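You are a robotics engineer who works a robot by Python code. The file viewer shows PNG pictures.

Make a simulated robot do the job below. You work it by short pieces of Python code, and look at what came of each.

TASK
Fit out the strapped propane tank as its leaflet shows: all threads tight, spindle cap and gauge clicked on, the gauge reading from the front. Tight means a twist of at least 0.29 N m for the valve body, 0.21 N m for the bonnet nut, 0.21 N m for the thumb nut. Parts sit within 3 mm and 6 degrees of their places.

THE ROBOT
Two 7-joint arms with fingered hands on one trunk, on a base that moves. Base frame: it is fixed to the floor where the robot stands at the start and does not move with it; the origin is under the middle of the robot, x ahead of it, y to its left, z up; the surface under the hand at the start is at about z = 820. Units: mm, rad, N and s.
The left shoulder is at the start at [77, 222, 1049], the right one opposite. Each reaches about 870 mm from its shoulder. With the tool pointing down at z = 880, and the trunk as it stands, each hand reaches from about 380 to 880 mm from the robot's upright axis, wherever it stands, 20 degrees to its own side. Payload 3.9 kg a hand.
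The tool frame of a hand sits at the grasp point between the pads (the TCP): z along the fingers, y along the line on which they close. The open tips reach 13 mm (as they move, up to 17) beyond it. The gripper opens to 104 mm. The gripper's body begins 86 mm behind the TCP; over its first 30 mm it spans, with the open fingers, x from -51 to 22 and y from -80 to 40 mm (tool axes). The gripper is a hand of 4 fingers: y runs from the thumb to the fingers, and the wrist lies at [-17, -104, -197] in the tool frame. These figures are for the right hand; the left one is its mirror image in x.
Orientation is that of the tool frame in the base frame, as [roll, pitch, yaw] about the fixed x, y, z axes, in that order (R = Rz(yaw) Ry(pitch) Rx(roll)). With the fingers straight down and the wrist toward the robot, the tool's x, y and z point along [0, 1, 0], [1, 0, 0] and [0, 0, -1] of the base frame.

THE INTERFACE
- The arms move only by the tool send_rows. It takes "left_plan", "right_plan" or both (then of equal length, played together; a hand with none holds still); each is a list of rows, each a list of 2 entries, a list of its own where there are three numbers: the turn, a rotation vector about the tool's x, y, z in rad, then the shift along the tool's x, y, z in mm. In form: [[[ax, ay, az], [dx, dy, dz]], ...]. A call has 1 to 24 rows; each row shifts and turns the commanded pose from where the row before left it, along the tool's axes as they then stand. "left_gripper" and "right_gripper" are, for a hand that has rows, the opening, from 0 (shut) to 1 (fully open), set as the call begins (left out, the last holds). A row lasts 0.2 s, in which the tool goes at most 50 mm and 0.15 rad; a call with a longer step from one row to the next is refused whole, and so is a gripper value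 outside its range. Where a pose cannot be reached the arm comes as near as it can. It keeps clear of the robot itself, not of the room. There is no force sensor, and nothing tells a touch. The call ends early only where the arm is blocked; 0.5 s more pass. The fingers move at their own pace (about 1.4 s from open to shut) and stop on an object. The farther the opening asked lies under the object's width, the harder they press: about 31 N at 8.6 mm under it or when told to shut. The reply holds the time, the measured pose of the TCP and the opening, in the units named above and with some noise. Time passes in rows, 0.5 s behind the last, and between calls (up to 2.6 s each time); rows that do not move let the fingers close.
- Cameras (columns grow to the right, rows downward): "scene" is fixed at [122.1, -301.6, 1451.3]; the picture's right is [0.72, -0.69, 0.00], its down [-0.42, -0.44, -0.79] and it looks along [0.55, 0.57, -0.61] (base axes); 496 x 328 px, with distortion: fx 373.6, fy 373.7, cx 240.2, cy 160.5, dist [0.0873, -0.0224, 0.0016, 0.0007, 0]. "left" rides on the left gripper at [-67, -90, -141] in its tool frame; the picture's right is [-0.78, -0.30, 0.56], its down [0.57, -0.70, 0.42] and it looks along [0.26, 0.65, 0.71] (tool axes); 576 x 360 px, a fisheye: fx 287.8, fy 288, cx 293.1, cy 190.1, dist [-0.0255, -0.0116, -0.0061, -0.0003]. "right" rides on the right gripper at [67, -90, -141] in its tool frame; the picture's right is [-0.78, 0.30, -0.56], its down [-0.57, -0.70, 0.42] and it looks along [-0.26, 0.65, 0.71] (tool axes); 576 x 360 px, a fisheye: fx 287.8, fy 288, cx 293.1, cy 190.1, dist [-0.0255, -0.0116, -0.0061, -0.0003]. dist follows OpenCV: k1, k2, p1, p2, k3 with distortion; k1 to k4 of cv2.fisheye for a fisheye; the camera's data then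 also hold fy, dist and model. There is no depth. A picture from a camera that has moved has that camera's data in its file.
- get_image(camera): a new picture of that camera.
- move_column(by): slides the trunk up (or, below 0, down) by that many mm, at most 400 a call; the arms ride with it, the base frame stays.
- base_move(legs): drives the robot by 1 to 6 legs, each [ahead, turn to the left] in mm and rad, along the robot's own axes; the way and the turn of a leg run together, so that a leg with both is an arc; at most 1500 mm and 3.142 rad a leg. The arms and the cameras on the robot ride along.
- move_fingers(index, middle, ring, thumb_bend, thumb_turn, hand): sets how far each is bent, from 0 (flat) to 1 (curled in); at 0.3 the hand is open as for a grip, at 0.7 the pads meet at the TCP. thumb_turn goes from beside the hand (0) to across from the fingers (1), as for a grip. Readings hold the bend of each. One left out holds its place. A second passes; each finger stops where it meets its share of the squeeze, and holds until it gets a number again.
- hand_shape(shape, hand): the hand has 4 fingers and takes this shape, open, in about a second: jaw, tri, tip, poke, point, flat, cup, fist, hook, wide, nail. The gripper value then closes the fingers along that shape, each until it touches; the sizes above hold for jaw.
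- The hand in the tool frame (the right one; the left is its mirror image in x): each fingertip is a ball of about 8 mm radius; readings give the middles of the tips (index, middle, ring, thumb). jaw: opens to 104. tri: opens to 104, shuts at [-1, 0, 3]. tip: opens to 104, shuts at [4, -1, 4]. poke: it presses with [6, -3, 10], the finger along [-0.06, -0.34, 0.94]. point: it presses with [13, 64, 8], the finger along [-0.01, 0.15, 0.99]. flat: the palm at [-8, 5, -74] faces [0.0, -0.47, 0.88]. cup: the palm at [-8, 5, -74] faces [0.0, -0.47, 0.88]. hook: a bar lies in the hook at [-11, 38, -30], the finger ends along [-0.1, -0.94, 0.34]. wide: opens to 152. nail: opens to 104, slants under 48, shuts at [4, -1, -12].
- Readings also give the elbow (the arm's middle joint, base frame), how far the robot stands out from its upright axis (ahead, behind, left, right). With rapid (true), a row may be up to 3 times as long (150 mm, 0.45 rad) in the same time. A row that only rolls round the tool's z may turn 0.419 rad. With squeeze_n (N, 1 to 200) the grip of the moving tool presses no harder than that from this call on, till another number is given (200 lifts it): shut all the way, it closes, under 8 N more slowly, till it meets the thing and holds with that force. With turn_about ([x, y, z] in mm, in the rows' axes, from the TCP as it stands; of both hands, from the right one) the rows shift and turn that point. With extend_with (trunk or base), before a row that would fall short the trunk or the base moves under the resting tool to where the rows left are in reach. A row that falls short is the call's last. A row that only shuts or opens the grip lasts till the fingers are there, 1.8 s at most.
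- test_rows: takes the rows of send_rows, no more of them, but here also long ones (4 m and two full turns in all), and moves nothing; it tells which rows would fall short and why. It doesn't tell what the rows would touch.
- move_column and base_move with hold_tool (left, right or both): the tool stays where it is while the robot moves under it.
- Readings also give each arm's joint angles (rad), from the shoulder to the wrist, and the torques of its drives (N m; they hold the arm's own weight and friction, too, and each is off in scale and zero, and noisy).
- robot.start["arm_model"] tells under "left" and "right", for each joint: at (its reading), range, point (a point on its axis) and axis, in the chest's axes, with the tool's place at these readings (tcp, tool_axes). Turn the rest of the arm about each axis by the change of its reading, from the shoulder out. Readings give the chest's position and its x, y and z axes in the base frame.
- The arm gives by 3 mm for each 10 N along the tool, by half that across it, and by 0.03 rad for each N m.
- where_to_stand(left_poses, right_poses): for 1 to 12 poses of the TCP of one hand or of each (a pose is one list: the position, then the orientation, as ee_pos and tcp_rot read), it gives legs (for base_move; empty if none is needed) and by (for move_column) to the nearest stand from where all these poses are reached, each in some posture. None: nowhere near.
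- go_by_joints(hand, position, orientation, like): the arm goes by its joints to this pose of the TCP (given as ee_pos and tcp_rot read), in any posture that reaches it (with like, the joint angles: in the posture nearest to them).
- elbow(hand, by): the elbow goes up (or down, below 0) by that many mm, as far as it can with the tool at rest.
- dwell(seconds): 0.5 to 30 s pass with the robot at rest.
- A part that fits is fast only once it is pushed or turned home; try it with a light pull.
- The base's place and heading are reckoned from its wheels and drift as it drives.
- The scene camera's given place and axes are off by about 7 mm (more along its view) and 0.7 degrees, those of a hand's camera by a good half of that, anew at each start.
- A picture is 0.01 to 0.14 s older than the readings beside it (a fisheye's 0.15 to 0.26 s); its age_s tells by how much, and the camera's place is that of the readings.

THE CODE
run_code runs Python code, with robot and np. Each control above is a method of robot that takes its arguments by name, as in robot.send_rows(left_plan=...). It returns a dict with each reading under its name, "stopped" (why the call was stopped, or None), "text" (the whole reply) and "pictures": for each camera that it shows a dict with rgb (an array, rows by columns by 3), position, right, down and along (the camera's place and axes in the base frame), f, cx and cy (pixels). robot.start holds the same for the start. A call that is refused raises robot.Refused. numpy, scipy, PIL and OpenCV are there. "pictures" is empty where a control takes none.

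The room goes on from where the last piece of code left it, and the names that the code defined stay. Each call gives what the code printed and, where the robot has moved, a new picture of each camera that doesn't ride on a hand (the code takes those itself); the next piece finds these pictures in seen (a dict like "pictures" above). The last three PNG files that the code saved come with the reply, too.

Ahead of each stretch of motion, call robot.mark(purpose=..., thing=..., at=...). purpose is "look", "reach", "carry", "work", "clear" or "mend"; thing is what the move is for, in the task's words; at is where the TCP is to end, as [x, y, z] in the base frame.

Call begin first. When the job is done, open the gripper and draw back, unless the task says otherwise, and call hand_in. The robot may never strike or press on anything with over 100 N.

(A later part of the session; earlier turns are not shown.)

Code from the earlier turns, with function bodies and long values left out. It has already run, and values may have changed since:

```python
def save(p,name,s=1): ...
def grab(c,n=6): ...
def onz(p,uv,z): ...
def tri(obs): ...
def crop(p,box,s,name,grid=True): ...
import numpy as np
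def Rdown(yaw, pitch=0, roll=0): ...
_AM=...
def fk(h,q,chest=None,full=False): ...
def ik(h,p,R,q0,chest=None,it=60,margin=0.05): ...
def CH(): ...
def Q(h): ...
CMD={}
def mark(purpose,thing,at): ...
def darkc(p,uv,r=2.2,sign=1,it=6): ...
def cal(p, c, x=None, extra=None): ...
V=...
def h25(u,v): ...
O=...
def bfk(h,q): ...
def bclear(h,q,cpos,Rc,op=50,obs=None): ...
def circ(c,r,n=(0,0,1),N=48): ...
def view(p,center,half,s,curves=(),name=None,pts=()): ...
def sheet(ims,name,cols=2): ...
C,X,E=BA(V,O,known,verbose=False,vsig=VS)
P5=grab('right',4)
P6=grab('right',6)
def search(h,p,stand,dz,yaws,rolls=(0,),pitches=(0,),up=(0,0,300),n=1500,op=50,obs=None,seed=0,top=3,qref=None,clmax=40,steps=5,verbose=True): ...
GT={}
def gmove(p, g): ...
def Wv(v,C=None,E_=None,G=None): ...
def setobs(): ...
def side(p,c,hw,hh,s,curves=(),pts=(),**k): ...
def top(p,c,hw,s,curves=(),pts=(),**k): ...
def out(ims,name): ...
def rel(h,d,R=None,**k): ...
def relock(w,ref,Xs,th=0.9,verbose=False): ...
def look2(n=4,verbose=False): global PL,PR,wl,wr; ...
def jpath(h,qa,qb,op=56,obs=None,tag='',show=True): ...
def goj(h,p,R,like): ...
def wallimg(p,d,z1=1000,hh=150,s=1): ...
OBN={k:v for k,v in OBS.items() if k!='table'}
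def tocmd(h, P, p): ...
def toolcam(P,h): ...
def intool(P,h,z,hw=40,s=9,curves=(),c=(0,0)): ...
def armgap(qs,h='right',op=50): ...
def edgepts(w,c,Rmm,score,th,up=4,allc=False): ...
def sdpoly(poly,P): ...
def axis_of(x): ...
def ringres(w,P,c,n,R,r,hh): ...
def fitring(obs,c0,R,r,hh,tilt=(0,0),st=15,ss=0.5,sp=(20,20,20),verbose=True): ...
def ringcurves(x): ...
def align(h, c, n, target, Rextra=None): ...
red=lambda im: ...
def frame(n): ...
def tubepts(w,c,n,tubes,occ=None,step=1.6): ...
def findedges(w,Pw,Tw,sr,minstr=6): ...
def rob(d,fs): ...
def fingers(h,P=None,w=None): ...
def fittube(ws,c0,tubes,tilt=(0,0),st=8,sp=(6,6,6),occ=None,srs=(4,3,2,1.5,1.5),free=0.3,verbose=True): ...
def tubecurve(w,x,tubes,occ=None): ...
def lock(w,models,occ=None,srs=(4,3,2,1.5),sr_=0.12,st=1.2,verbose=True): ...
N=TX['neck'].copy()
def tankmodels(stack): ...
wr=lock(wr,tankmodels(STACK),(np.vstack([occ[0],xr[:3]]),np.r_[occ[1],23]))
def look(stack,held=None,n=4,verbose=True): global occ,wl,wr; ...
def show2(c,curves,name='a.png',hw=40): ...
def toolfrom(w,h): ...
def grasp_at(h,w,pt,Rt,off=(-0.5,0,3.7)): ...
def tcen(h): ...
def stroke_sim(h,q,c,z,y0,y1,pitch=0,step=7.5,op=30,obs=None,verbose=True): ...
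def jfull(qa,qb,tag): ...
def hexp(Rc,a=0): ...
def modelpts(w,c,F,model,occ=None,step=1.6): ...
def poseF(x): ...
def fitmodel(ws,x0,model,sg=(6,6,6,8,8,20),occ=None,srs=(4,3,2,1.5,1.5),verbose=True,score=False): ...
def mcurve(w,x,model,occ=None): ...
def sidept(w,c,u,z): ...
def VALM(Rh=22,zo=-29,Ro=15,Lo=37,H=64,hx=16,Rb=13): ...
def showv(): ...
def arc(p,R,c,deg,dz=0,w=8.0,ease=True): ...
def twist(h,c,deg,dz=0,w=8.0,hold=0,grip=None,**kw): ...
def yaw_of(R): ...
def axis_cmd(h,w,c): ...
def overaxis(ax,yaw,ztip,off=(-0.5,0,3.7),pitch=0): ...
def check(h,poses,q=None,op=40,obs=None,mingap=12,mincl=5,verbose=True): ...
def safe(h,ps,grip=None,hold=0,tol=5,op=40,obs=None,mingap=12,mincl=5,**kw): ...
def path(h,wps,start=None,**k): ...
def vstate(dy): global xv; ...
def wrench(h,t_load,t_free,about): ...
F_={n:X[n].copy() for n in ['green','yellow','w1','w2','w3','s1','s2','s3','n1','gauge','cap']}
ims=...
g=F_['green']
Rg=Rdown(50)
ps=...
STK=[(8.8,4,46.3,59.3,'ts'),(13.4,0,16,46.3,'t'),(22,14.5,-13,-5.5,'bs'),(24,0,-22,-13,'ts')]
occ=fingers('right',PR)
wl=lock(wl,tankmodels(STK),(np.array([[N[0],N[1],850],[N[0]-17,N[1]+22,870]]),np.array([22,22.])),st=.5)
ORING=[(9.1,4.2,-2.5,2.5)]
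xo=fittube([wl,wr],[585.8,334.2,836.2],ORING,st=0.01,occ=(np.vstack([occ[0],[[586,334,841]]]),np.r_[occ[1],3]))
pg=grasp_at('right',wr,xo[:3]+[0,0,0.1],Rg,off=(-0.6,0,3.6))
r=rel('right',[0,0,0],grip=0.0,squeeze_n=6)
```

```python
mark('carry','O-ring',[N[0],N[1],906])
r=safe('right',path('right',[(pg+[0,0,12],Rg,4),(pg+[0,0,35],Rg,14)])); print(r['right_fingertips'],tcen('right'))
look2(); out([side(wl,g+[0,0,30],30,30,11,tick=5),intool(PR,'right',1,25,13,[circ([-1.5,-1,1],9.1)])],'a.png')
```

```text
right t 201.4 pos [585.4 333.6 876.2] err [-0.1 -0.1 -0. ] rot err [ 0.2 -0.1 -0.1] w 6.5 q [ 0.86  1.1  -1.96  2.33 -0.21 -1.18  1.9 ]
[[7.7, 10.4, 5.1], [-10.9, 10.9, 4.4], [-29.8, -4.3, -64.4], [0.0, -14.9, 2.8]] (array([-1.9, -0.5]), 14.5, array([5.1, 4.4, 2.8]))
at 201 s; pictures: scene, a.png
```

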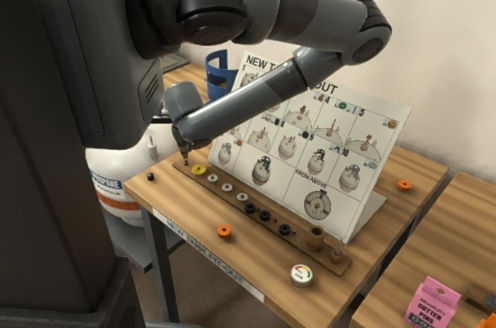

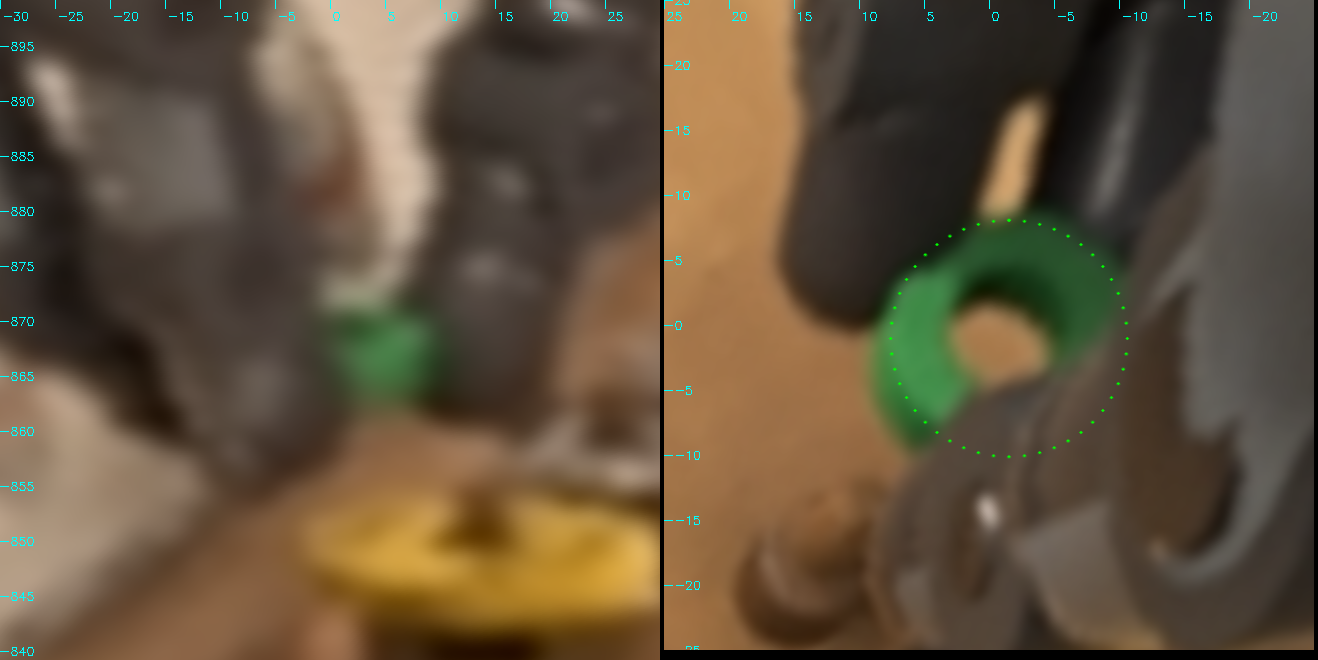

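```python
Rn=Rdown(40); pa=np.array([N[0],N[1],0])-Rn@np.array([-1.7,-0.5,0])+[0,0,914]
ps=path('right',[([590,400,935],Rdown(46)),(pa+[0,-20,22],Rn),(pa,Rn,10)],rad=1,v=35)
r=safe('right',ps,hold=1); print(r['right_fingertips'],tcen('right'))
VH=[([N[0],N[1],850],22),([N[0]-17,N[1]+22,870],22)]
def lookv(extra=[],stk=None):
    look(stk or STK,VH+extra)
lookv([([N[0],N[1],910],9)])
VT=np.array([N[0],N[1],899.3]); TOPM=[(8.8,4,-13,0,'ts'),(13.4,0,-30,-13,'t')]
xt=fittube([wl,wr],VT,TOPM,st=0.01,occ=(np.vstack([occ[0],[N[0],N[1],910]]),np.r_[occ[1],9]),srs=(2,1.5,1.5))
xo=fittube([wl,wr],[N[0],N[1],910],ORING,occ=occ,srs=(3,2,1.5,1.5))
show2([N[0],N[1],903],[(xo,ORING),(xt,TOPM)],hw=22)
```

```text
right t 204.4 pos [601.  616.7 914.5] err [-1.1  0.3  0.5] rot err [-0.3 -0.1  0.2] w 6.5 q [ 1.15  0.33 -1.61  1.59  0.48 -1.29  1.76]
[[7.7, 10.4, 5.1], [-10.9, 10.9, 4.4], [-29.8, -4.3, -64.4], [0.0, -14.9, 2.8]] (array([-1.9, -0.5]), 14.5, array([5.1, 4.4, 2.8]))
lock [-0.02  0.02  0.    0.25  0.02  0.12] inl 371/643
lock [ 0.01 -0.01 -0.08  0.2   1.23  0.56] inl 197/446
fit c [603.7  614.84 899.07] tilt [-0.  0.] dR 0.19 inl ['50/92', '24/42']
fit c [602.32 616.08 910.43] tilt [-1.5  4.7] dR 0.01 inl ['27/35', '18/22']
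at 204 s; pictures: scene, a.png
```

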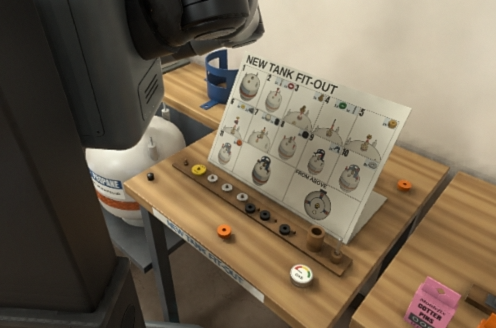

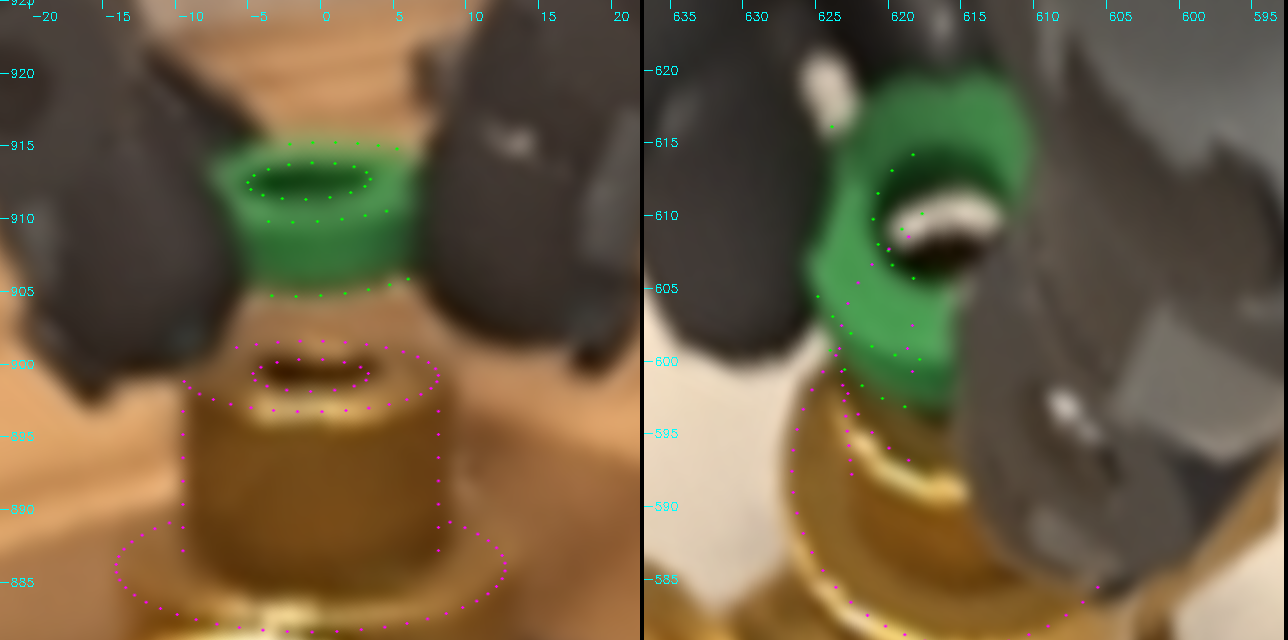

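```python
p,R=align('right',xo[:3],axis_of([-1.2,3.8]),[603.2,614.8,907])
r=safe('right',path('right',[(p,R),(p+[0,0,-5.4],R)],v=2.5,w=0.04),hold=1); print(r['right_fingertips'],tcen('right'))
lookv([([N[0],N[1],903],9)])
xo=fittube([wl,wr],[N[0],N[1],902],ORING,occ=occ,srs=(3,2,1.5,1.5))
show2([N[0],N[1],900],[(xo,ORING),(VT,TOPM)],hw=22)
```

```text
right t 205.7 pos [602.2 613.8 909.4] err [-0.8 -1.1  4.2] rot err [-0.  -0.4 -0. ] w 7.3 q [ 1.13  0.37 -1.63  1.62  0.4  -1.23  1.83]
[[7.7, 10.4, 5.1], [-10.9, 10.9, 4.4], [-29.8, -4.3, -64.4], [0.6, -14.3, 2.9]] (array([-1.9, -0.2]), 14.3, array([5.1, 4.4, 2.9]))
lock [-0.01  0.02 -0.02  0.29  0.14  0.09] inl 337/609
lock [-0.09 -0.03  0.03 -0.92  0.53 -0.15] inl 190/450
fit c [601.53 614.71 903.05] tilt [-0.7  1. ] dR -0.03 inl ['19/34', '15/29']
at 206 s; pictures: scene, a.png
```

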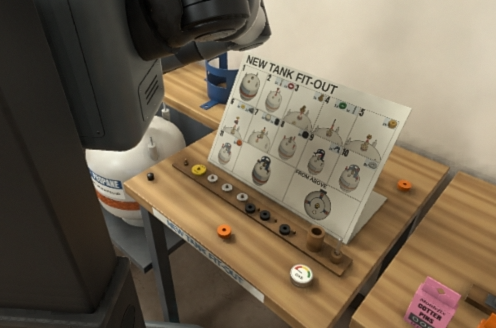

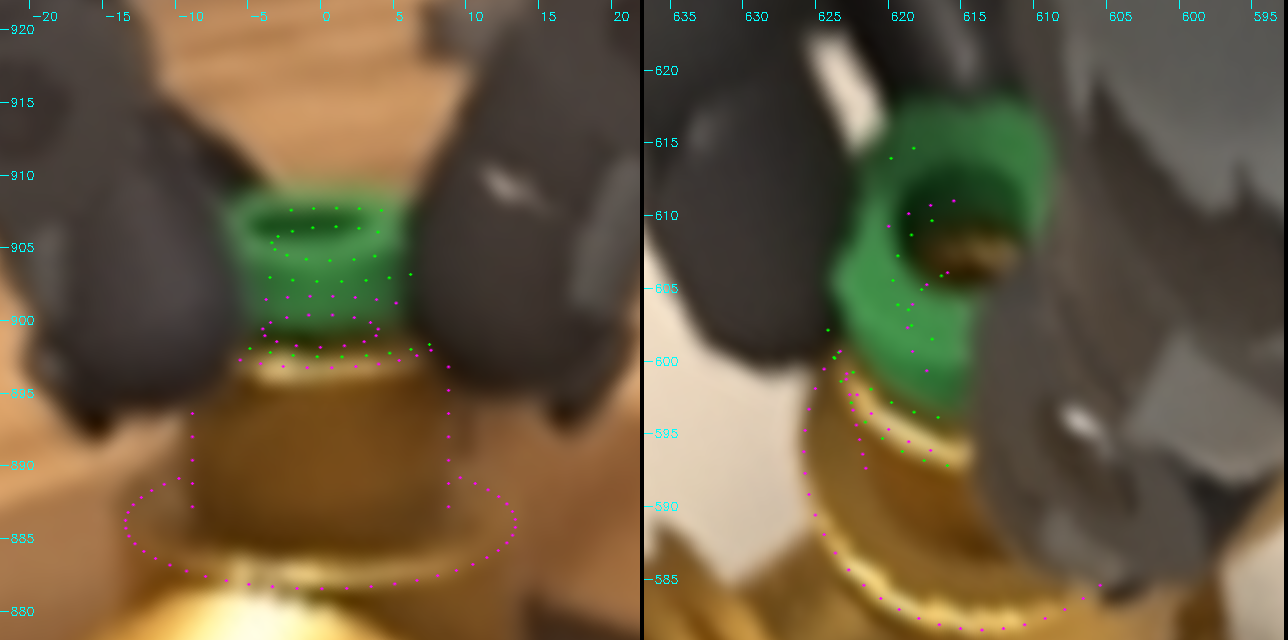

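```python
r=rel('right',[0,0,0.8],grip=0.14,hold=2); print(r['right_fingertips'],tcen('right'))
lookv([([N[0],N[1],903],9)])
xo=fittube([wl,wr],[N[0],N[1],902],ORING,occ=occ,srs=(3,2,1.5,1.5))
show2([N[0],N[1],900],[(xo,ORING),(VT,TOPM)],hw=22)
```

```text
right t 207.1 pos [601.7 616.4 907. ] err [-1.3  1.5  1. ] rot err [-0.1 -0.4 -0. ] w 13.4 q [ 1.13  0.36 -1.64  1.61  0.4  -1.23  1.83]
[[7.1, 14.3, 5.7], [-11.2, 14.1, 4.1], [-29.8, -4.3, -64.4], [-0.8, -18.7, 2.6]] (array([-1.9, -1. ]), 17.7, array([5.7, 4.1, 2.6]))
lock [-0.02  0.04 -0.01  0.25  0.11  0.15] inl 376/613
lock [-0.03 -0.01  0.04  0.11 -0.1   0.3 ] inl 197/452
fit c [603.54 614.78 902.  ] tilt [ 1.3 -2.7] dR 0.08 inl ['37/58', '33/46']
at 207 s; pictures: scene, a.png
```

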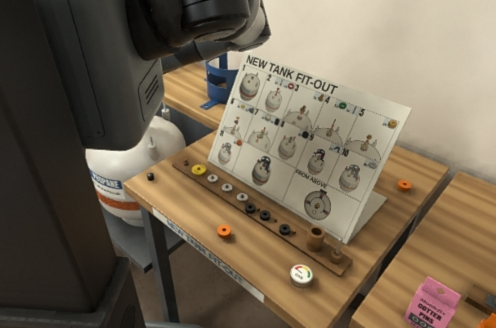

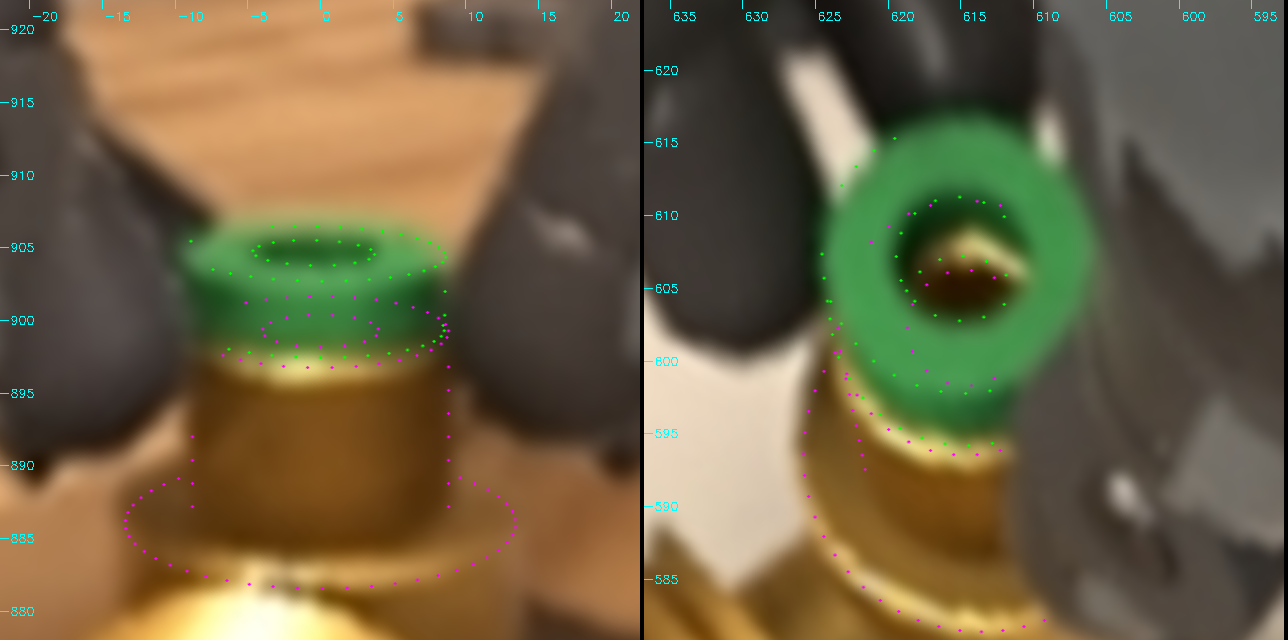

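```python
mark('clear','O-ring',CMD['right'][0]+[0,0,40])
r=rel('right',[0,0,0],grip=0.26)
r=safe('right',path('right',[(CMD['right'][0]+[0,0,35],None)],v=14),hold=1)
STK=[(9.1,4.2,59.4,64.6,'ts'),(8.8,4,46.3,59.3,'s'),(13.4,0,16,46.3,'t'),(22,14.5,-13,-5.5,'bs'),(24,0,-22,-13,'ts')]
lookv(); xo=fittube([wl,wr],[N[0],N[1],902],ORING,st=.01,occ=occ,srs=(2,1.5,1.5)); show2([N[0],N[1],900],[(xo,ORING),(VT,TOPM)],hw=22)
w5=gmove(cal(P5,'right'),GT[0]); w6=gmove(cal(P6,'right'),GT[0])
sp,res_=tri([(Wv('R3'),h25(537,768)),(w6,(238.7,306)),(Wv('R0'),h25(457,722)),(Wv('S'),(339.5,238.8)),(Wv('L0'),(546.3,31))]); print(sp,res_)
SPM=[(3.5,0,-40,0,'ts')]
sheet([view(w_,sp-[0,0,30],hh,250/hh,[tubecurve(w_,sp,SPM)]) for w_,hh in [(Wv('S'),25),(Wv('L0'),25),(w5,50),(w6,25)]],'b.png',4)
o=search('right',sp-[0,0,6],None,0,np.arange(-60,181,15),up=(0,0,90),top=8,qref=Q('right'),obs=OBN,op=30,n=2500)
```

```text
right t 207.9 pos [601.8 616.5 907. ] err [-1.2  1.6  1. ] rot err [-0.  -0.5 -0. ] w 28.1 q [ 1.13  0.36 -1.64  1.61  0.4  -1.23  1.83]
right t 209.1 pos [602.4 614.8 941.9] err [-0.6 -0.1  0.9] rot err [-0.1 -0.4  0.1] w 28.2 q [ 1.16  0.4  -1.58  1.7   0.44 -1.29  1.79]
lock [-0.01  0.03  0.    0.14  0.    0.06] inl 410/658
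lock [ 0.01  0.04  0.02 -0.29  0.04  0.32] inl 226/519
fit c [602.97 614.76 902.23] tilt [ 0. -0.] dR -0.15 inl ['56/74', '48/61']
[ 597.61126064 -115.92969694  890.72717172] [[0.1, 0.1], [0.6, 0.1], [-0.6, 0.5], [0.2, -0.4], [-0.0, 0.3]]
   [150   0   0] cl 49 lim 0.19 q6 0.79 dq 0.06 er 0.000 low [ 0.27  2.06 -1.82  1.92 -0.39  0.79 -0.03] up [ 0.27  2.37 -1.77  2.08 -0.45  0.94 -0.01]
   [150   0   0] cl 49 lim 0.19 q6 0.78 dq 0.06 er 0.000 low [ 0.13  2.06 -1.69  1.92 -0.36  0.78 -0.05] up [ 0.14  2.37 -1.68  2.09 -0.37  0.92 -0.07]
   [150   0   0] cl 49 lim 0.19 q6 0.79 dq 0.06 er 0.000 low [ 0.3   2.06 -1.85  1.92 -0.4   0.79 -0.03] up [ 0.3   2.37 -1.79  2.08 -0.47  0.95 -0.  ]
   [135   0   0] cl 56 lim 0.18 q6 0.76 dq 0.06 er 0.000 low [ 0.14  2.07 -1.79  1.95 -0.1   0.76 -0.1 ] up [ 0.14  2.38 -1.76  2.11 -0.16  0.91 -0.07]
   [150   0   0] cl 49 lim 0.19 q6 0.79 dq 0.06 er 0.000 low [ 0.31  2.06 -1.86  1.92 -0.41  0.79 -0.03] up [ 0.32  2.37 -1.8   2.08 -0.48  0.95  0.  ]
   [150   0   0] cl 49 lim 0.19 q6 0.79 dq 0.06 er 0.000 low [ 0.31  2.06 -1.86  1.92 -0.41  0.79 -0.03] up [ 0.32  2.37 -1.8   2.08 -0.48  0.95  0.  ]
   [135   0   0] cl 56 lim 0.18 q6 0.76 dq 0.06 er 0.000 low [ 0.14  2.07 -1.78  1.95 -0.09  0.76 -0.11] up [ 0.13  2.38 -1.75  2.11 -0.16  0.91 -0.07]
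   [135   0   0] cl 56 lim 0.18 q6 0.76 dq 0.06 er 0.000 low [ 0.21  2.07 -1.85  1.94 -0.12  0.76 -0.09] up [ 0.2   2.38 -1.8   2.1  -0.2   0.92 -0.04]
at 209 s; pictures: scene, a.png, b.png
```

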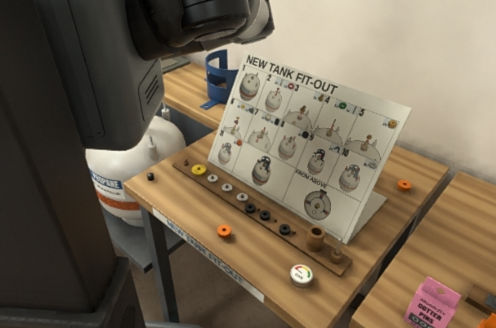

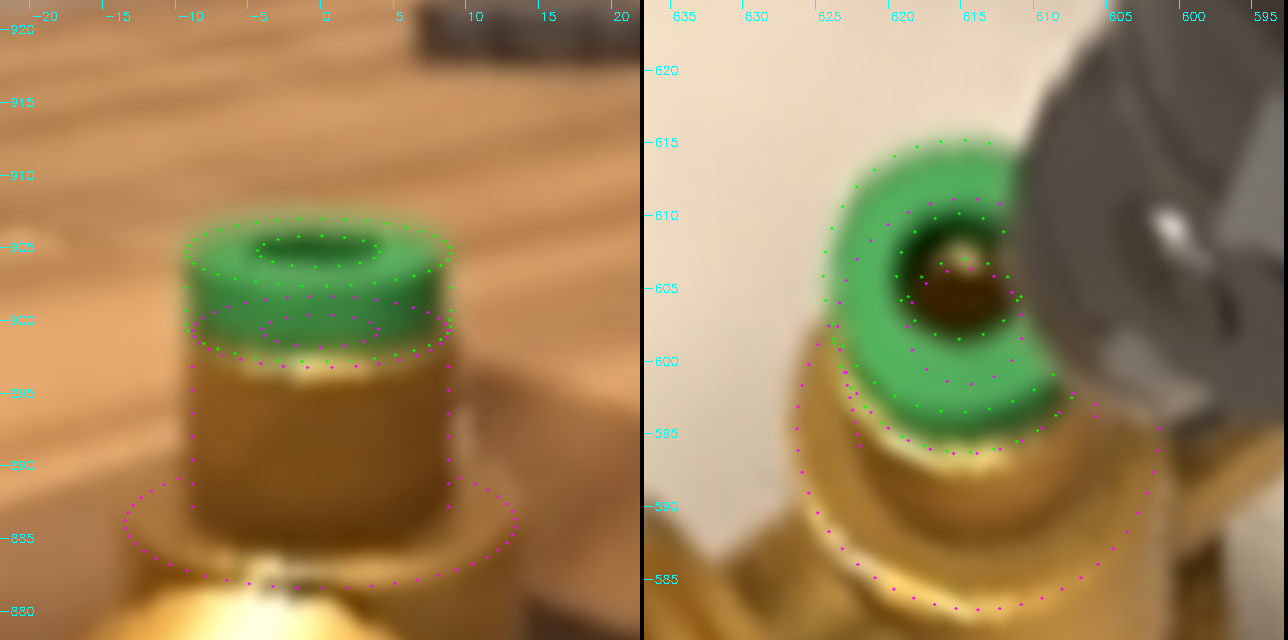

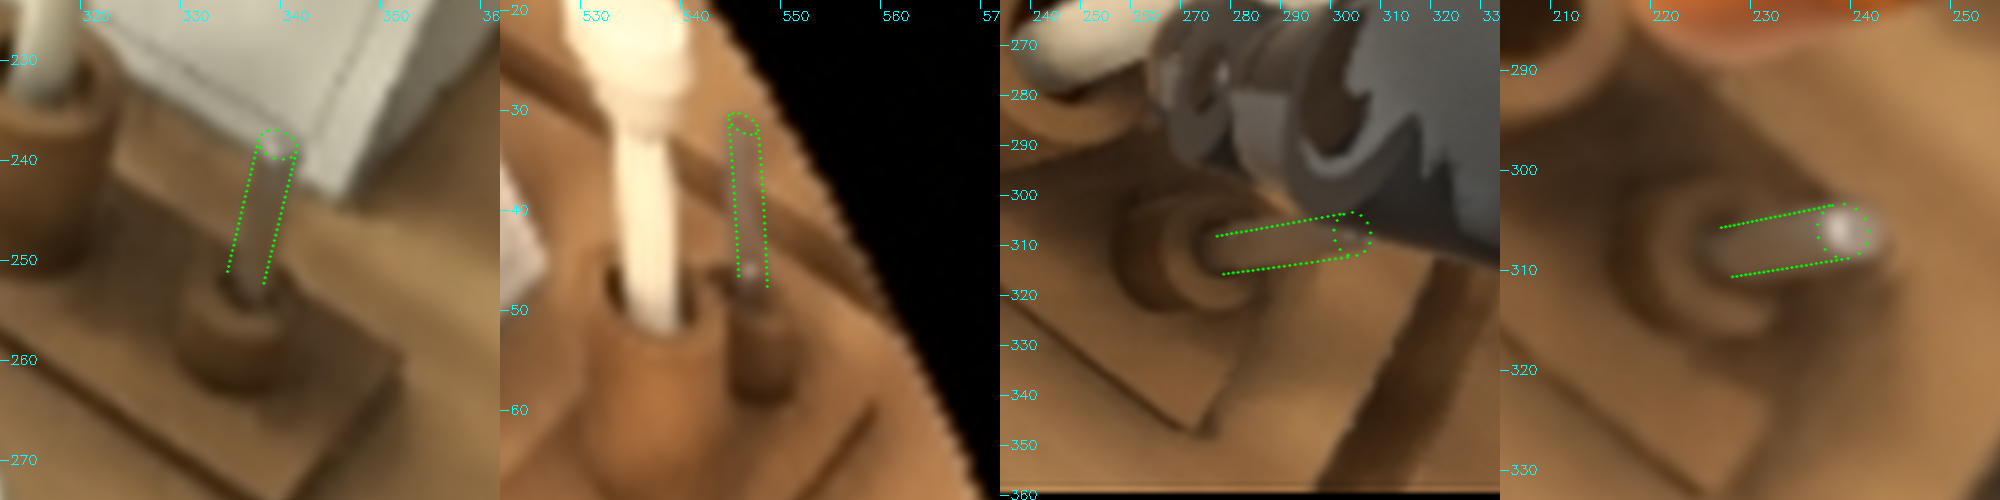

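```python
import os,glob
print(sorted(glob.glob('*.png'),key=os.path.getmtime))
S=grab('scene',4); save(S,'s.png',2)
print({k:(v[0]['position'].round(),v[1]) for k,v in V.items()})
print(S['position'],S['along'])
```

```text
['scene.png', 'left.png', 'right.png', 'c.png', 'a.png', 'b.png']
{'S': (array([ 122., -302., 1451.]), 'scene'), 'L0': (array([ 366.,  334., 1208.]), 'left'), 'R0': (array([ 514.,  -55., 1230.]), 'right'), 'L1': (array([ 365.,  335., 1536.]), 'left'), 'R1': (array([ 515.,  -56., 1561.]), 'right'), 'R2': (array([ 667.,  -66., 1505.]), 'right'), 'R3': (array([ 481.,  -29., 1270.]), 'right'), 'R4': (array([ 488.,  -13., 1115.]), 'right'), 'TR': (array([  67.,  -90., -141.]), 'right'), 'R7': (array([ 637.,  481., 1224.]), 'right'), 'L7': (array([ 338.,  688., 1537.]), 'left'), 'TL': (array([ -67.,  -90., -141.]), 'left'), 'L8': (array([428., 775., 967.]), 'left'), 'R8': (array([ 520.,  537., 1109.]), 'right'), 'R9': (array([ 979.,  248., 1238.]), 'right'), 'R16': (array([ 915.,   86., 1064.]), 'right')}
[ 122.1 -301.6 1451.3] [ 0.5486  0.5733 -0.6086]
at 209 s; pictures: s.png
```

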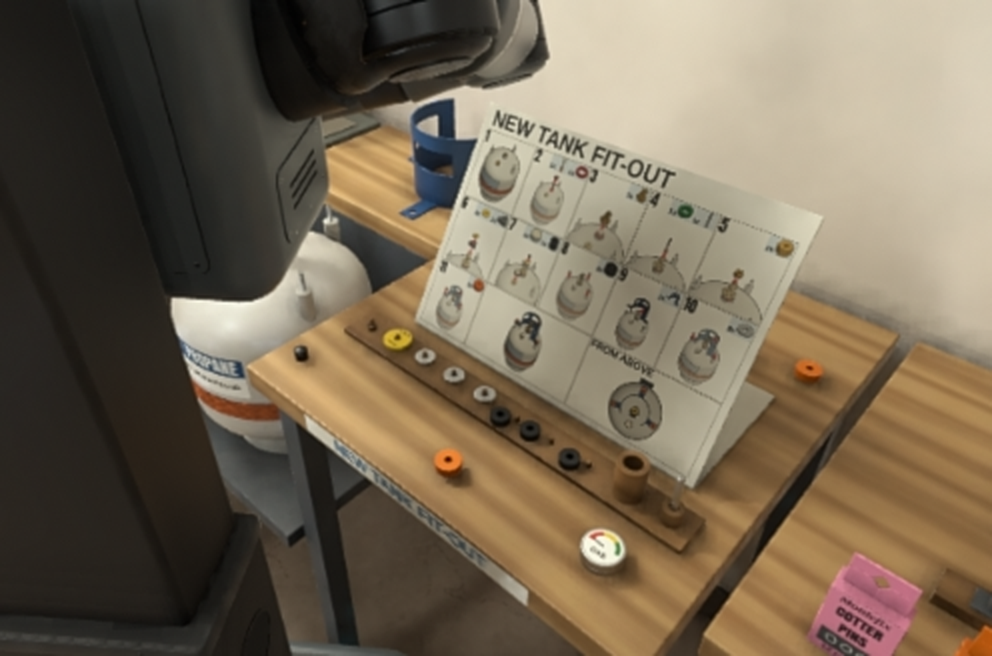

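```python
save(V['R4'][0],'a.png',2.5); save(V['R3'][0],'b.png',2.5)
```

```text
at 209 s; pictures: a.png, b.png
```

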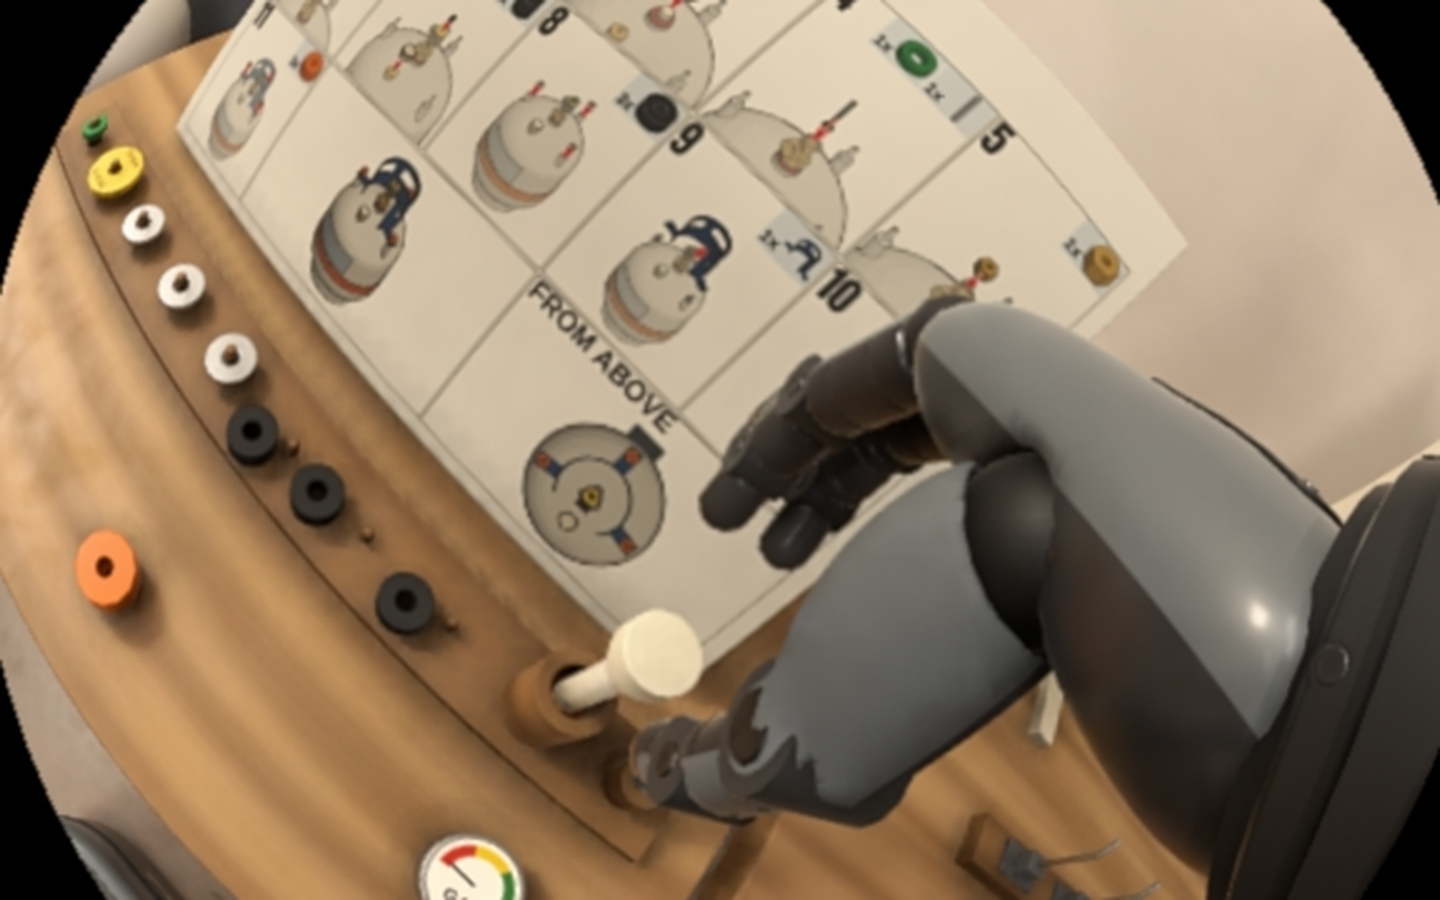

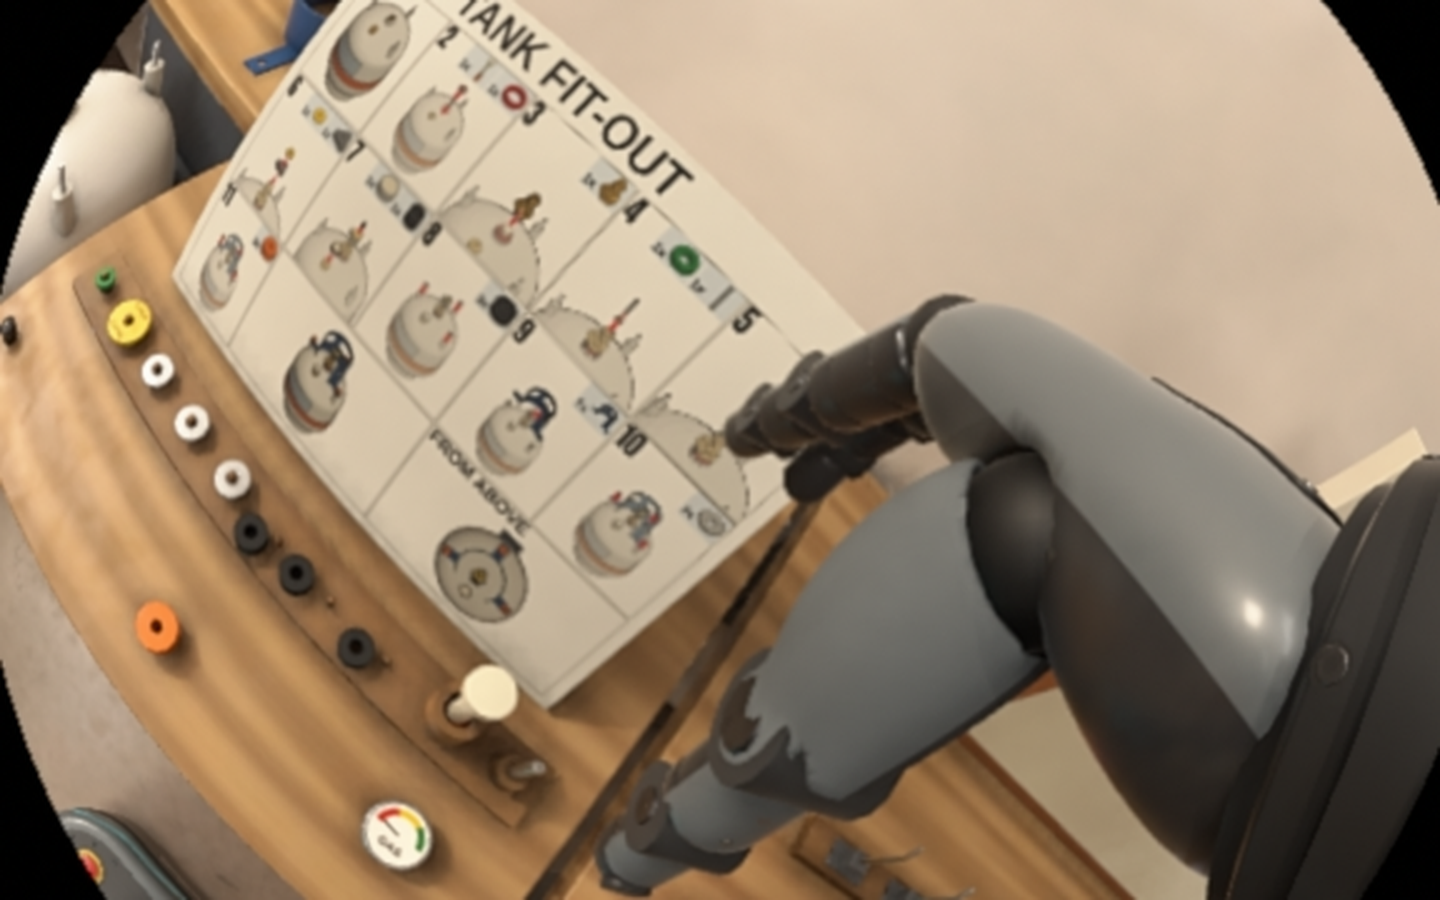

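```python
h='right'
print(CMD[h][0],yaw_of(CMD[h][1]),Q(h),CH()[0], list(OBN))
res=search(h,sp+[0,0,-4],None,0,list(range(-180,180,15)),rolls=(0,),pitches=(0,),up=(0,0,90),n=4000,op=40,obs=OBN,top=14,qref=Q(h))
for par,ql,qu in res[:8]:
    pu,Ru=fk(h,qu)
    jpath(h,Q(h),qu,op=40,obs=OBN,tag=str(par))
```

```text
[603.03145175 614.8569373  940.98792132] 39.95103984666274 [ 1.161  0.401 -1.58   1.696  0.442 -1.29   1.794] [ 257.6  197.9 1306.6] ['leaf', 'leafbase', 'gusset', 'wall', 'peg', 'pink', 'collar', 'ltable', 'dispenser', 'tank']
   [150   0   0] cl 50 lim 0.19 q6 0.79 dq 0.06 er 0.000 low [ 0.22  2.07 -1.77  1.92 -0.38  0.79 -0.04] up [ 0.23  2.38 -1.74  2.09 -0.42  0.94 -0.03]
   [150   0   0] cl 50 lim 0.19 q6 0.78 dq 0.06 er 0.000 low [ 0.19  2.07 -1.75  1.93 -0.38  0.78 -0.04] up [ 0.2   2.38 -1.72  2.09 -0.41  0.94 -0.04]
   [150   0   0] cl 50 lim 0.19 q6 0.79 dq 0.06 er 0.000 low [ 0.25  2.07 -1.8   1.92 -0.39  0.79 -0.04] up [ 0.26  2.38 -1.76  2.09 -0.44  0.95 -0.02]
   [150   0   0] cl 50 lim 0.19 q6 0.78 dq 0.06 er 0.000 low [ 0.17  2.07 -1.73  1.93 -0.37  0.78 -0.05] up [ 0.19  2.38 -1.71  2.09 -0.4   0.93 -0.05]
   [150   0   0] cl 50 lim 0.19 q6 0.78 dq 0.06 er 0.000 low [ 0.16  2.07 -1.72  1.93 -0.37  0.78 -0.05] up [ 0.18  2.38 -1.7   2.09 -0.39  0.93 -0.05]
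   [150   0   0] cl 50 lim 0.18 q6 0.78 dq 0.06 er 0.000 low [ 0.13  2.07 -1.7   1.93 -0.36  0.78 -0.05] up [ 0.15  2.38 -1.68  2.1  -0.38  0.93 -0.07]
   [150   0   0] cl 50 lim 0.18 q6 0.78 dq 0.06 er 0.000 low [ 0.13  2.07 -1.69  1.93 -0.36  0.78 -0.05] up [ 0.14  2.38 -1.68  2.1  -0.37  0.93 -0.07]
   [135   0   0] cl 56 lim 0.18 q6 0.76 dq 0.06 er 0.000 low [ 0.16  2.08 -1.8   1.95 -0.1   0.76 -0.1 ] up [ 0.16  2.39 -1.77  2.11 -0.18  0.92 -0.06]
   [135   0   0] cl 56 lim 0.18 q6 0.76 dq 0.06 er 0.000 low [ 0.18  2.08 -1.82  1.95 -0.11  0.76 -0.1 ] up [ 0.17  2.39 -1.78  2.11 -0.19  0.92 -0.05]
   [135   0   0] cl 56 lim 0.18 q6 0.76 dq 0.06 er 0.000 low [ 0.15  2.08 -1.79  1.95 -0.1   0.76 -0.1 ] up [ 0.14  2.39 -1.76  2.11 -0.17  0.91 -0.07]
   [150   0   0] cl 50 lim 0.18 q6 0.78 dq 0.06 er 0.000 low [ 0.11  2.07 -1.68  1.93 -0.36  0.78 -0.06] up [ 0.13  2.38 -1.66  2.1  -0.36  0.93 -0.08]
   [135   0   0] cl 56 lim 0.18 q6 0.76 dq 0.06 er 0.000 low [ 0.22  2.08 -1.86  1.95 -0.12  0.76 -0.09] up [ 0.21  2.39 -1.81  2.1  -0.21  0.92 -0.03]
   [150   0   0] cl 50 lim 0.19 q6 0.79 dq 0.06 er 0.000 low [ 0.32  2.07 -1.87  1.92 -0.41  0.79 -0.03] up [ 0.33  2.38 -1.81  2.08 -0.48  0.96  0.01]
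   [135   0   0] cl 56 lim 0.18 q6 0.76 dq 0.06 er 0.000 low [ 0.11  2.08 -1.75  1.96 -0.09  0.76 -0.11] up [ 0.1   2.39 -1.73  2.11 -0.14  0.91 -0.08]
[150   0   0] clear -51 at 16 {'leaf': (-51, 18), 'leafbase': (-12, 32), 'gusset': (-24, 17)} dev 219 sink 120 tilt 12
[150   0   0] clear -51 at 15 {'leaf': (-51, 18), 'leafbase': (-9, 32), 'gusset': (-20, 17)} dev 219 sink 121 tilt 12
[150   0   0] clear -51 at 16 {'leaf': (-51, 18), 'leafbase': (-11, 24), 'gusset': (-25, 17)} dev 219 sink 118 tilt 13
[150   0   0] clear -50 at 15 {'leaf': (-51, 18), 'leafbase': (-8, 32), 'gusset': (-20, 17)} dev 219 sink 122 tilt 12
[150   0   0] clear -50 at 15 {'leaf': (-51, 18), 'leafbase': (-8, 32), 'gusset': (-20, 17)} dev 219 sink 123 tilt 12
[150   0   0] clear -50 at 15 {'leaf': (-51, 18), 'leafbase': (-6, 32), 'gusset': (-20, 17)} dev 219 sink 125 tilt 12
[150   0   0] clear -50 at 15 {'leaf': (-51, 18), 'leafbase': (-5, 32), 'gusset': (-20, 17)} dev 219 sink 125 tilt 12
[135   0   0] clear -53 at 15 {'leaf': (-53, 18), 'leafbase': (-14, 25), 'gusset': (-17, 18)} dev 220 sink 140 tilt 8
at 209 s; pictures: none, as the robot has not moved
```

```python
src='''
def segstats(h,QA,QB,op,obs,n=14):
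    ch=CH(); ts=np.linspace(0,1,n)[None,:,None]; qs=QA[:,None]+(QB-QA)[:,None]*ts; M=len(qs); qf=qs.reshape(-1,7)
    cl=bclear(h,qf,*ch,op,obs).reshape(M,n); pp,RR,_,_=bfk(h,qf); p=(pp@ch[1].T+ch[0]).reshape(M,n,3)
    tilt=np.degrees(np.arccos(np.clip(-RR[:,2,2],-1,1))).reshape(M,n)
    d=p[:,-1]-p[:,0]; t=np.clip(((p-p[:,:1])*d[:,None]).sum(2)/((d*d).sum(1)[:,None]+1e-9),0,1); dev=np.linalg.norm(p-p[:,:1]-t[...,None]*d[:,None],axis=2).max(1)
    sink=np.minimum(p[:,0,2],p[:,-1,2])-p[:,:,2].min(1); L=np.linalg.norm(np.diff(p,axis=1),axis=2).sum(1)
    return cl,dev,sink,L,tilt.max(1),p,qs
def via(h,qa,qb,op=40,obs=None,want=40,it=14,n=160,seed=0,tiltmax=35,zmin=None,gapw=25,verbose=True):
    obs=obs or OBN; rng=np.random.default_rng(seed); m=_AM[h]; mu=(qa+qb)/2; sd=np.full(7,.4); lo=m['rng'][:,0]+.15; hi=m['rng'][:,1]-.15; best=(1e9,None)
    for k in range(it):
        qm=np.clip(mu+rng.normal(size=(n,7))*sd,lo,hi); c=np.zeros(n)
        for A,B_ in ((np.tile(qa,(n,1)),qm),(qm,np.tile(qb,(n,1)))):
            cl,dev,sink,L,tilt,p,qs=segstats(h,A,B_,op,obs)
            c+=L+60*np.abs(B_-A).max(1)+15*np.abs(B_-A).sum(1)+6*np.maximum(want-cl,0).max(1)+2*np.maximum(want-cl,0).mean(1)+8*np.maximum(dev-150,0)+12*np.maximum(sink-15,0)+8*np.maximum(tilt-tiltmax,0)
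            if zmin: c+=8*np.maximum(zmin-p[:,:,2].min(1),0)
            g=armgap(qs[:,::2].reshape(-1,7),h).reshape(n,-1).min(1); c+=6*np.maximum(gapw-g,0)
        o=np.argsort(c)[:n//8]; mu=qm[o].mean(0); sd=qm[o].std(0)*1.15+.005
        if c[o[0]]<best[0]: best=(c[o[0]],qm[o[0]])
    qm=best[1]
    if verbose:
        print('cost %d'%best[0],'qm',qm.round(2),'p',fk(h,qm)[0].round()); jpath(h,qa,qm,op,obs,'  a'); jpath(h,qm,qb,op,obs,'  b')
        print('  gap',armgap(np.vstack([np.linspace(qa,qm,15),np.linspace(qm,qb,15)]),h).min().round())
    return qm
'''
open('lib24.py','w').write(src); exec(src)
qb,e=ik(h,sp+[0,0,70],Rdown(135),np.array([0.16,2.39,-1.77,2.11,-0.18,0.92,-0.06])); print(qb,e)
import time; t0=time.time(); qm=via(h,Q(h),qb); print(time.time()-t0)
# postures at the neck with q6>0
res=search(h,[N[0],N[1],955],None,0,list(range(-180,180,15)),up=(0,0,90),n=3000,op=40,obs=OBN,top=400,qref=qb,verbose=False)
seenY={}
for par,ql,qu in res:
    k=(int(par[0]),int(np.sign(ql[5])),int(np.round(ql[4]/2)))
    if k not in seenY: seenY[k]=ql; print(k,ql.round(2),round(armgap(ql,h)[0]))
```

```text
[ 0.16120533  2.33312335 -1.77921798  2.0843802  -0.16923399  0.88291302
 -0.0627186 ] 7.258292826409715e-06
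cost 1099 qm [ 0.72  1.49 -1.83  2.18 -0.76  0.29  0.77] p [537. 241. 872.]
  a clear 41 at 15 {'leaf': (42, 9), 'tank': (69, 32)} dev 63 sink 1 tilt 17
  b clear 41 at 13 {'leaf': (42, 18), 'leafbase': (54, 32)} dev 46 sink 10 tilt 16
  gap 60.0
10.002562761306763
(150, 1, 0) [ 1.57  0.35 -2.07  1.03 -0.22  0.82  1.43] 48
(105, -1, 1) [ 1.33  0.59 -1.63  1.7   1.09 -0.56  0.44] 49
(135, 1, 0) [ 1.61  0.43 -2.09  1.21 -0.22  0.57  1.64] 49
(90, -1, 0) [ 1.31  0.59 -1.66  1.74  0.78 -0.67  0.92] 51
(120, -1, 1) [ 1.24  0.55 -1.45  1.61  1.43 -0.68 -0.16] 51
(105, -1, 0) [ 1.05  0.53 -1.31  1.68  1.   -0.81  0.24] 49
(165, 1, 0) [ 1.57  0.22 -2.13  0.82 -0.17  1.07  1.21] 53
(75, -1, 0) [ 1.46  0.55 -1.83  1.76  0.64 -0.74  1.42] 49
(45, 1, -1) [ 1.82  0.28 -1.96  1.42 -1.99  0.86 -1.43] 57
(150, 1, -1) [ 1.23  0.34 -1.42  0.9  -1.03  1.06  1.71] 48
(60, 1, -1) [ 1.57  0.45 -1.7   1.48 -2.18  0.86 -1.82] 51
(30, 1, -1) [ 1.77  0.22 -1.89  1.35 -1.96  1.06 -1.28] 66
(-180, 1, 0) [ 1.49  0.06 -2.12  0.5  -0.25  1.36  1.03] 62
(60, -1, 0) [ 1.58  0.47 -1.94  1.77  0.66 -0.87  1.78] 51
(135, 1, -1) [ 1.27  0.45 -1.53  1.08 -1.01  0.82  1.99] 49
(135, -1, 1) [ 1.19  0.47 -1.31  1.47  1.65 -0.87 -0.63] 49
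(165, 1, -1) [ 1.26  0.21 -1.4   0.68 -1.01  1.28  1.42] 53
(15, 1, -1) [ 1.71  0.16 -1.82  1.24 -1.94  1.26 -1.15] 74
(0, 1, -1) [ 1.8   0.03 -1.96  1.08 -1.68  1.29 -1.01] 83
(120, 1, 0) [ 1.45  0.52 -1.8   1.25 -0.87  0.51  2.27] 51
at 209 s; pictures: none, as the robot has not moved
```

```python
qm=via(h,Q(h),qb,zmin=940,want=35,seed=1)
```

```text
cost 1112 qm [ 0.71  1.91 -1.6   2.35 -0.62  0.83  0.49] p [554. 202. 999.]
  a clear 40 at 20 {'leaf': (40, 17)} dev 83 sink 0 tilt 24
  b clear 49 at 14 {'leaf': (50, 18)} dev 33 sink 13 tilt 24
  gap 60.0
at 209 s; pictures: none, as the robot has not moved
```

```python
mark('reach','spindle',sp+[0,0,-4])
pm,Rm_=fk(h,qm)
goj(h,pm,Rm_,qm)
jpath(h,Q(h),qb,40,OBN)
goj(h,sp+[0,0,70],Rdown(135),qb)
PR=grab('right',4); wr=cal(PR,'right'); S=grab('scene',4)
out([view(wr,sp,60,5,[tubecurve(wr,sp,SPM)]),crop(wr,(0,0,576,360),600/360,None,False)],'a.png')
```

```text
right t 212.3 pos [553.8 202.8 998.5] err [ 0.3  1.2 -0.6] rot err [ 0.3 -0.1  0.2] w 28.1 q [ 0.73  1.91 -1.63  2.35 -0.62  0.83  0.48]
{'leaf': (71, 17)}
 clear 49 at 13 {'leaf': (49, 18)} dev 34 sink 13 tilt 25
right t 213.9 pos [ 597.8 -115.5  961.6] err [0.2 0.4 0.9] rot err [-0.3  0.1  0.1] w 28.1 q [ 0.18  2.33 -1.79  2.08 -0.18  0.88 -0.05]
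{}
at 214 s; pictures: scene, a.png
```

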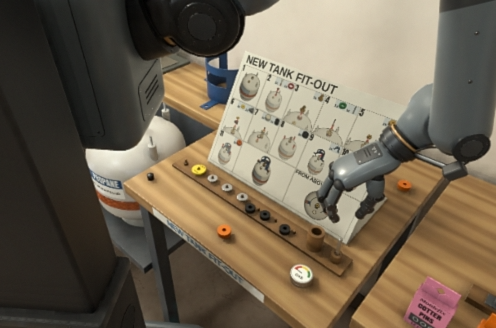

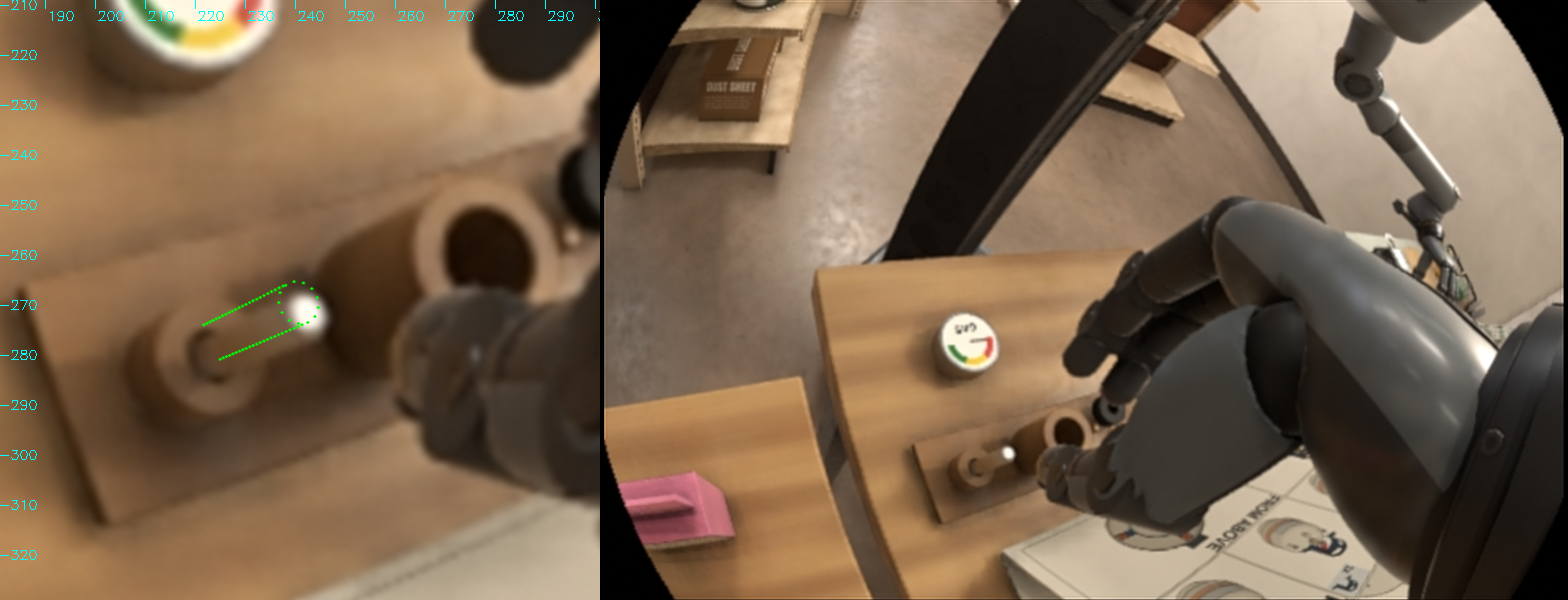

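```python
uv=darkc(wr,(242.3,272),4.5,sign=-1,it=10); print(uv, onz(wr,uv,890.7))
print({k:v for k,v in O.items() if 'sp' in k})
ws=Wv('S'); ws=dict(ws,rgb=S['rgb'])
c=onz(wr,uv,890.7)
x=fittube([wr],c,[(3.5,0,-44,0,'ts')],st=3,sp=(3,3,.3))
HM=[(12,4.5,-20,0,'ts')]
xh=fittube([wr],[c[0],c[1],846],HM,st=.1,sp=(3,3,1),occ=(np.array([c+[0,0,-k] for k in range(0,44,3)]),np.full(15,4.)),free=1)
out([top(wr,c,25,10,[tubecurve(wr,x,[(3.5,0,-44,0,'ts')]),tubecurve(wr,xh,HM)],tick=5),side(ws,c-[0,0,30],30,45,6,[tubecurve(ws,x,[(3.5,0,-44,0,'ts')])],tick=5),side(Wv('R3'),c-[0,0,30],30,45,6,[tubecurve(Wv('R3'),x,[(3.5,0,-44,0,'ts')])],tick=5)],'a.png')
print(toolfrom(wr,h)[0],CMD[h][0])
```

```text
[242.35321063 271.57580643] [ 599.65719269 -115.05422402  890.7       ]
{}
fit c [ 600.52 -115.54  890.7 ] tilt [2.6 0.5] dR 0.19 inl ['33/67']
fit c [ 599.44 -114.51  845.96] tilt [-0.  0.] dR -0.73 inl ['49/76']
[ 598.51455355 -115.91784118  961.37376997] [ 597.61126064 -115.92969694  960.72717172]
at 214 s; pictures: a.png
```

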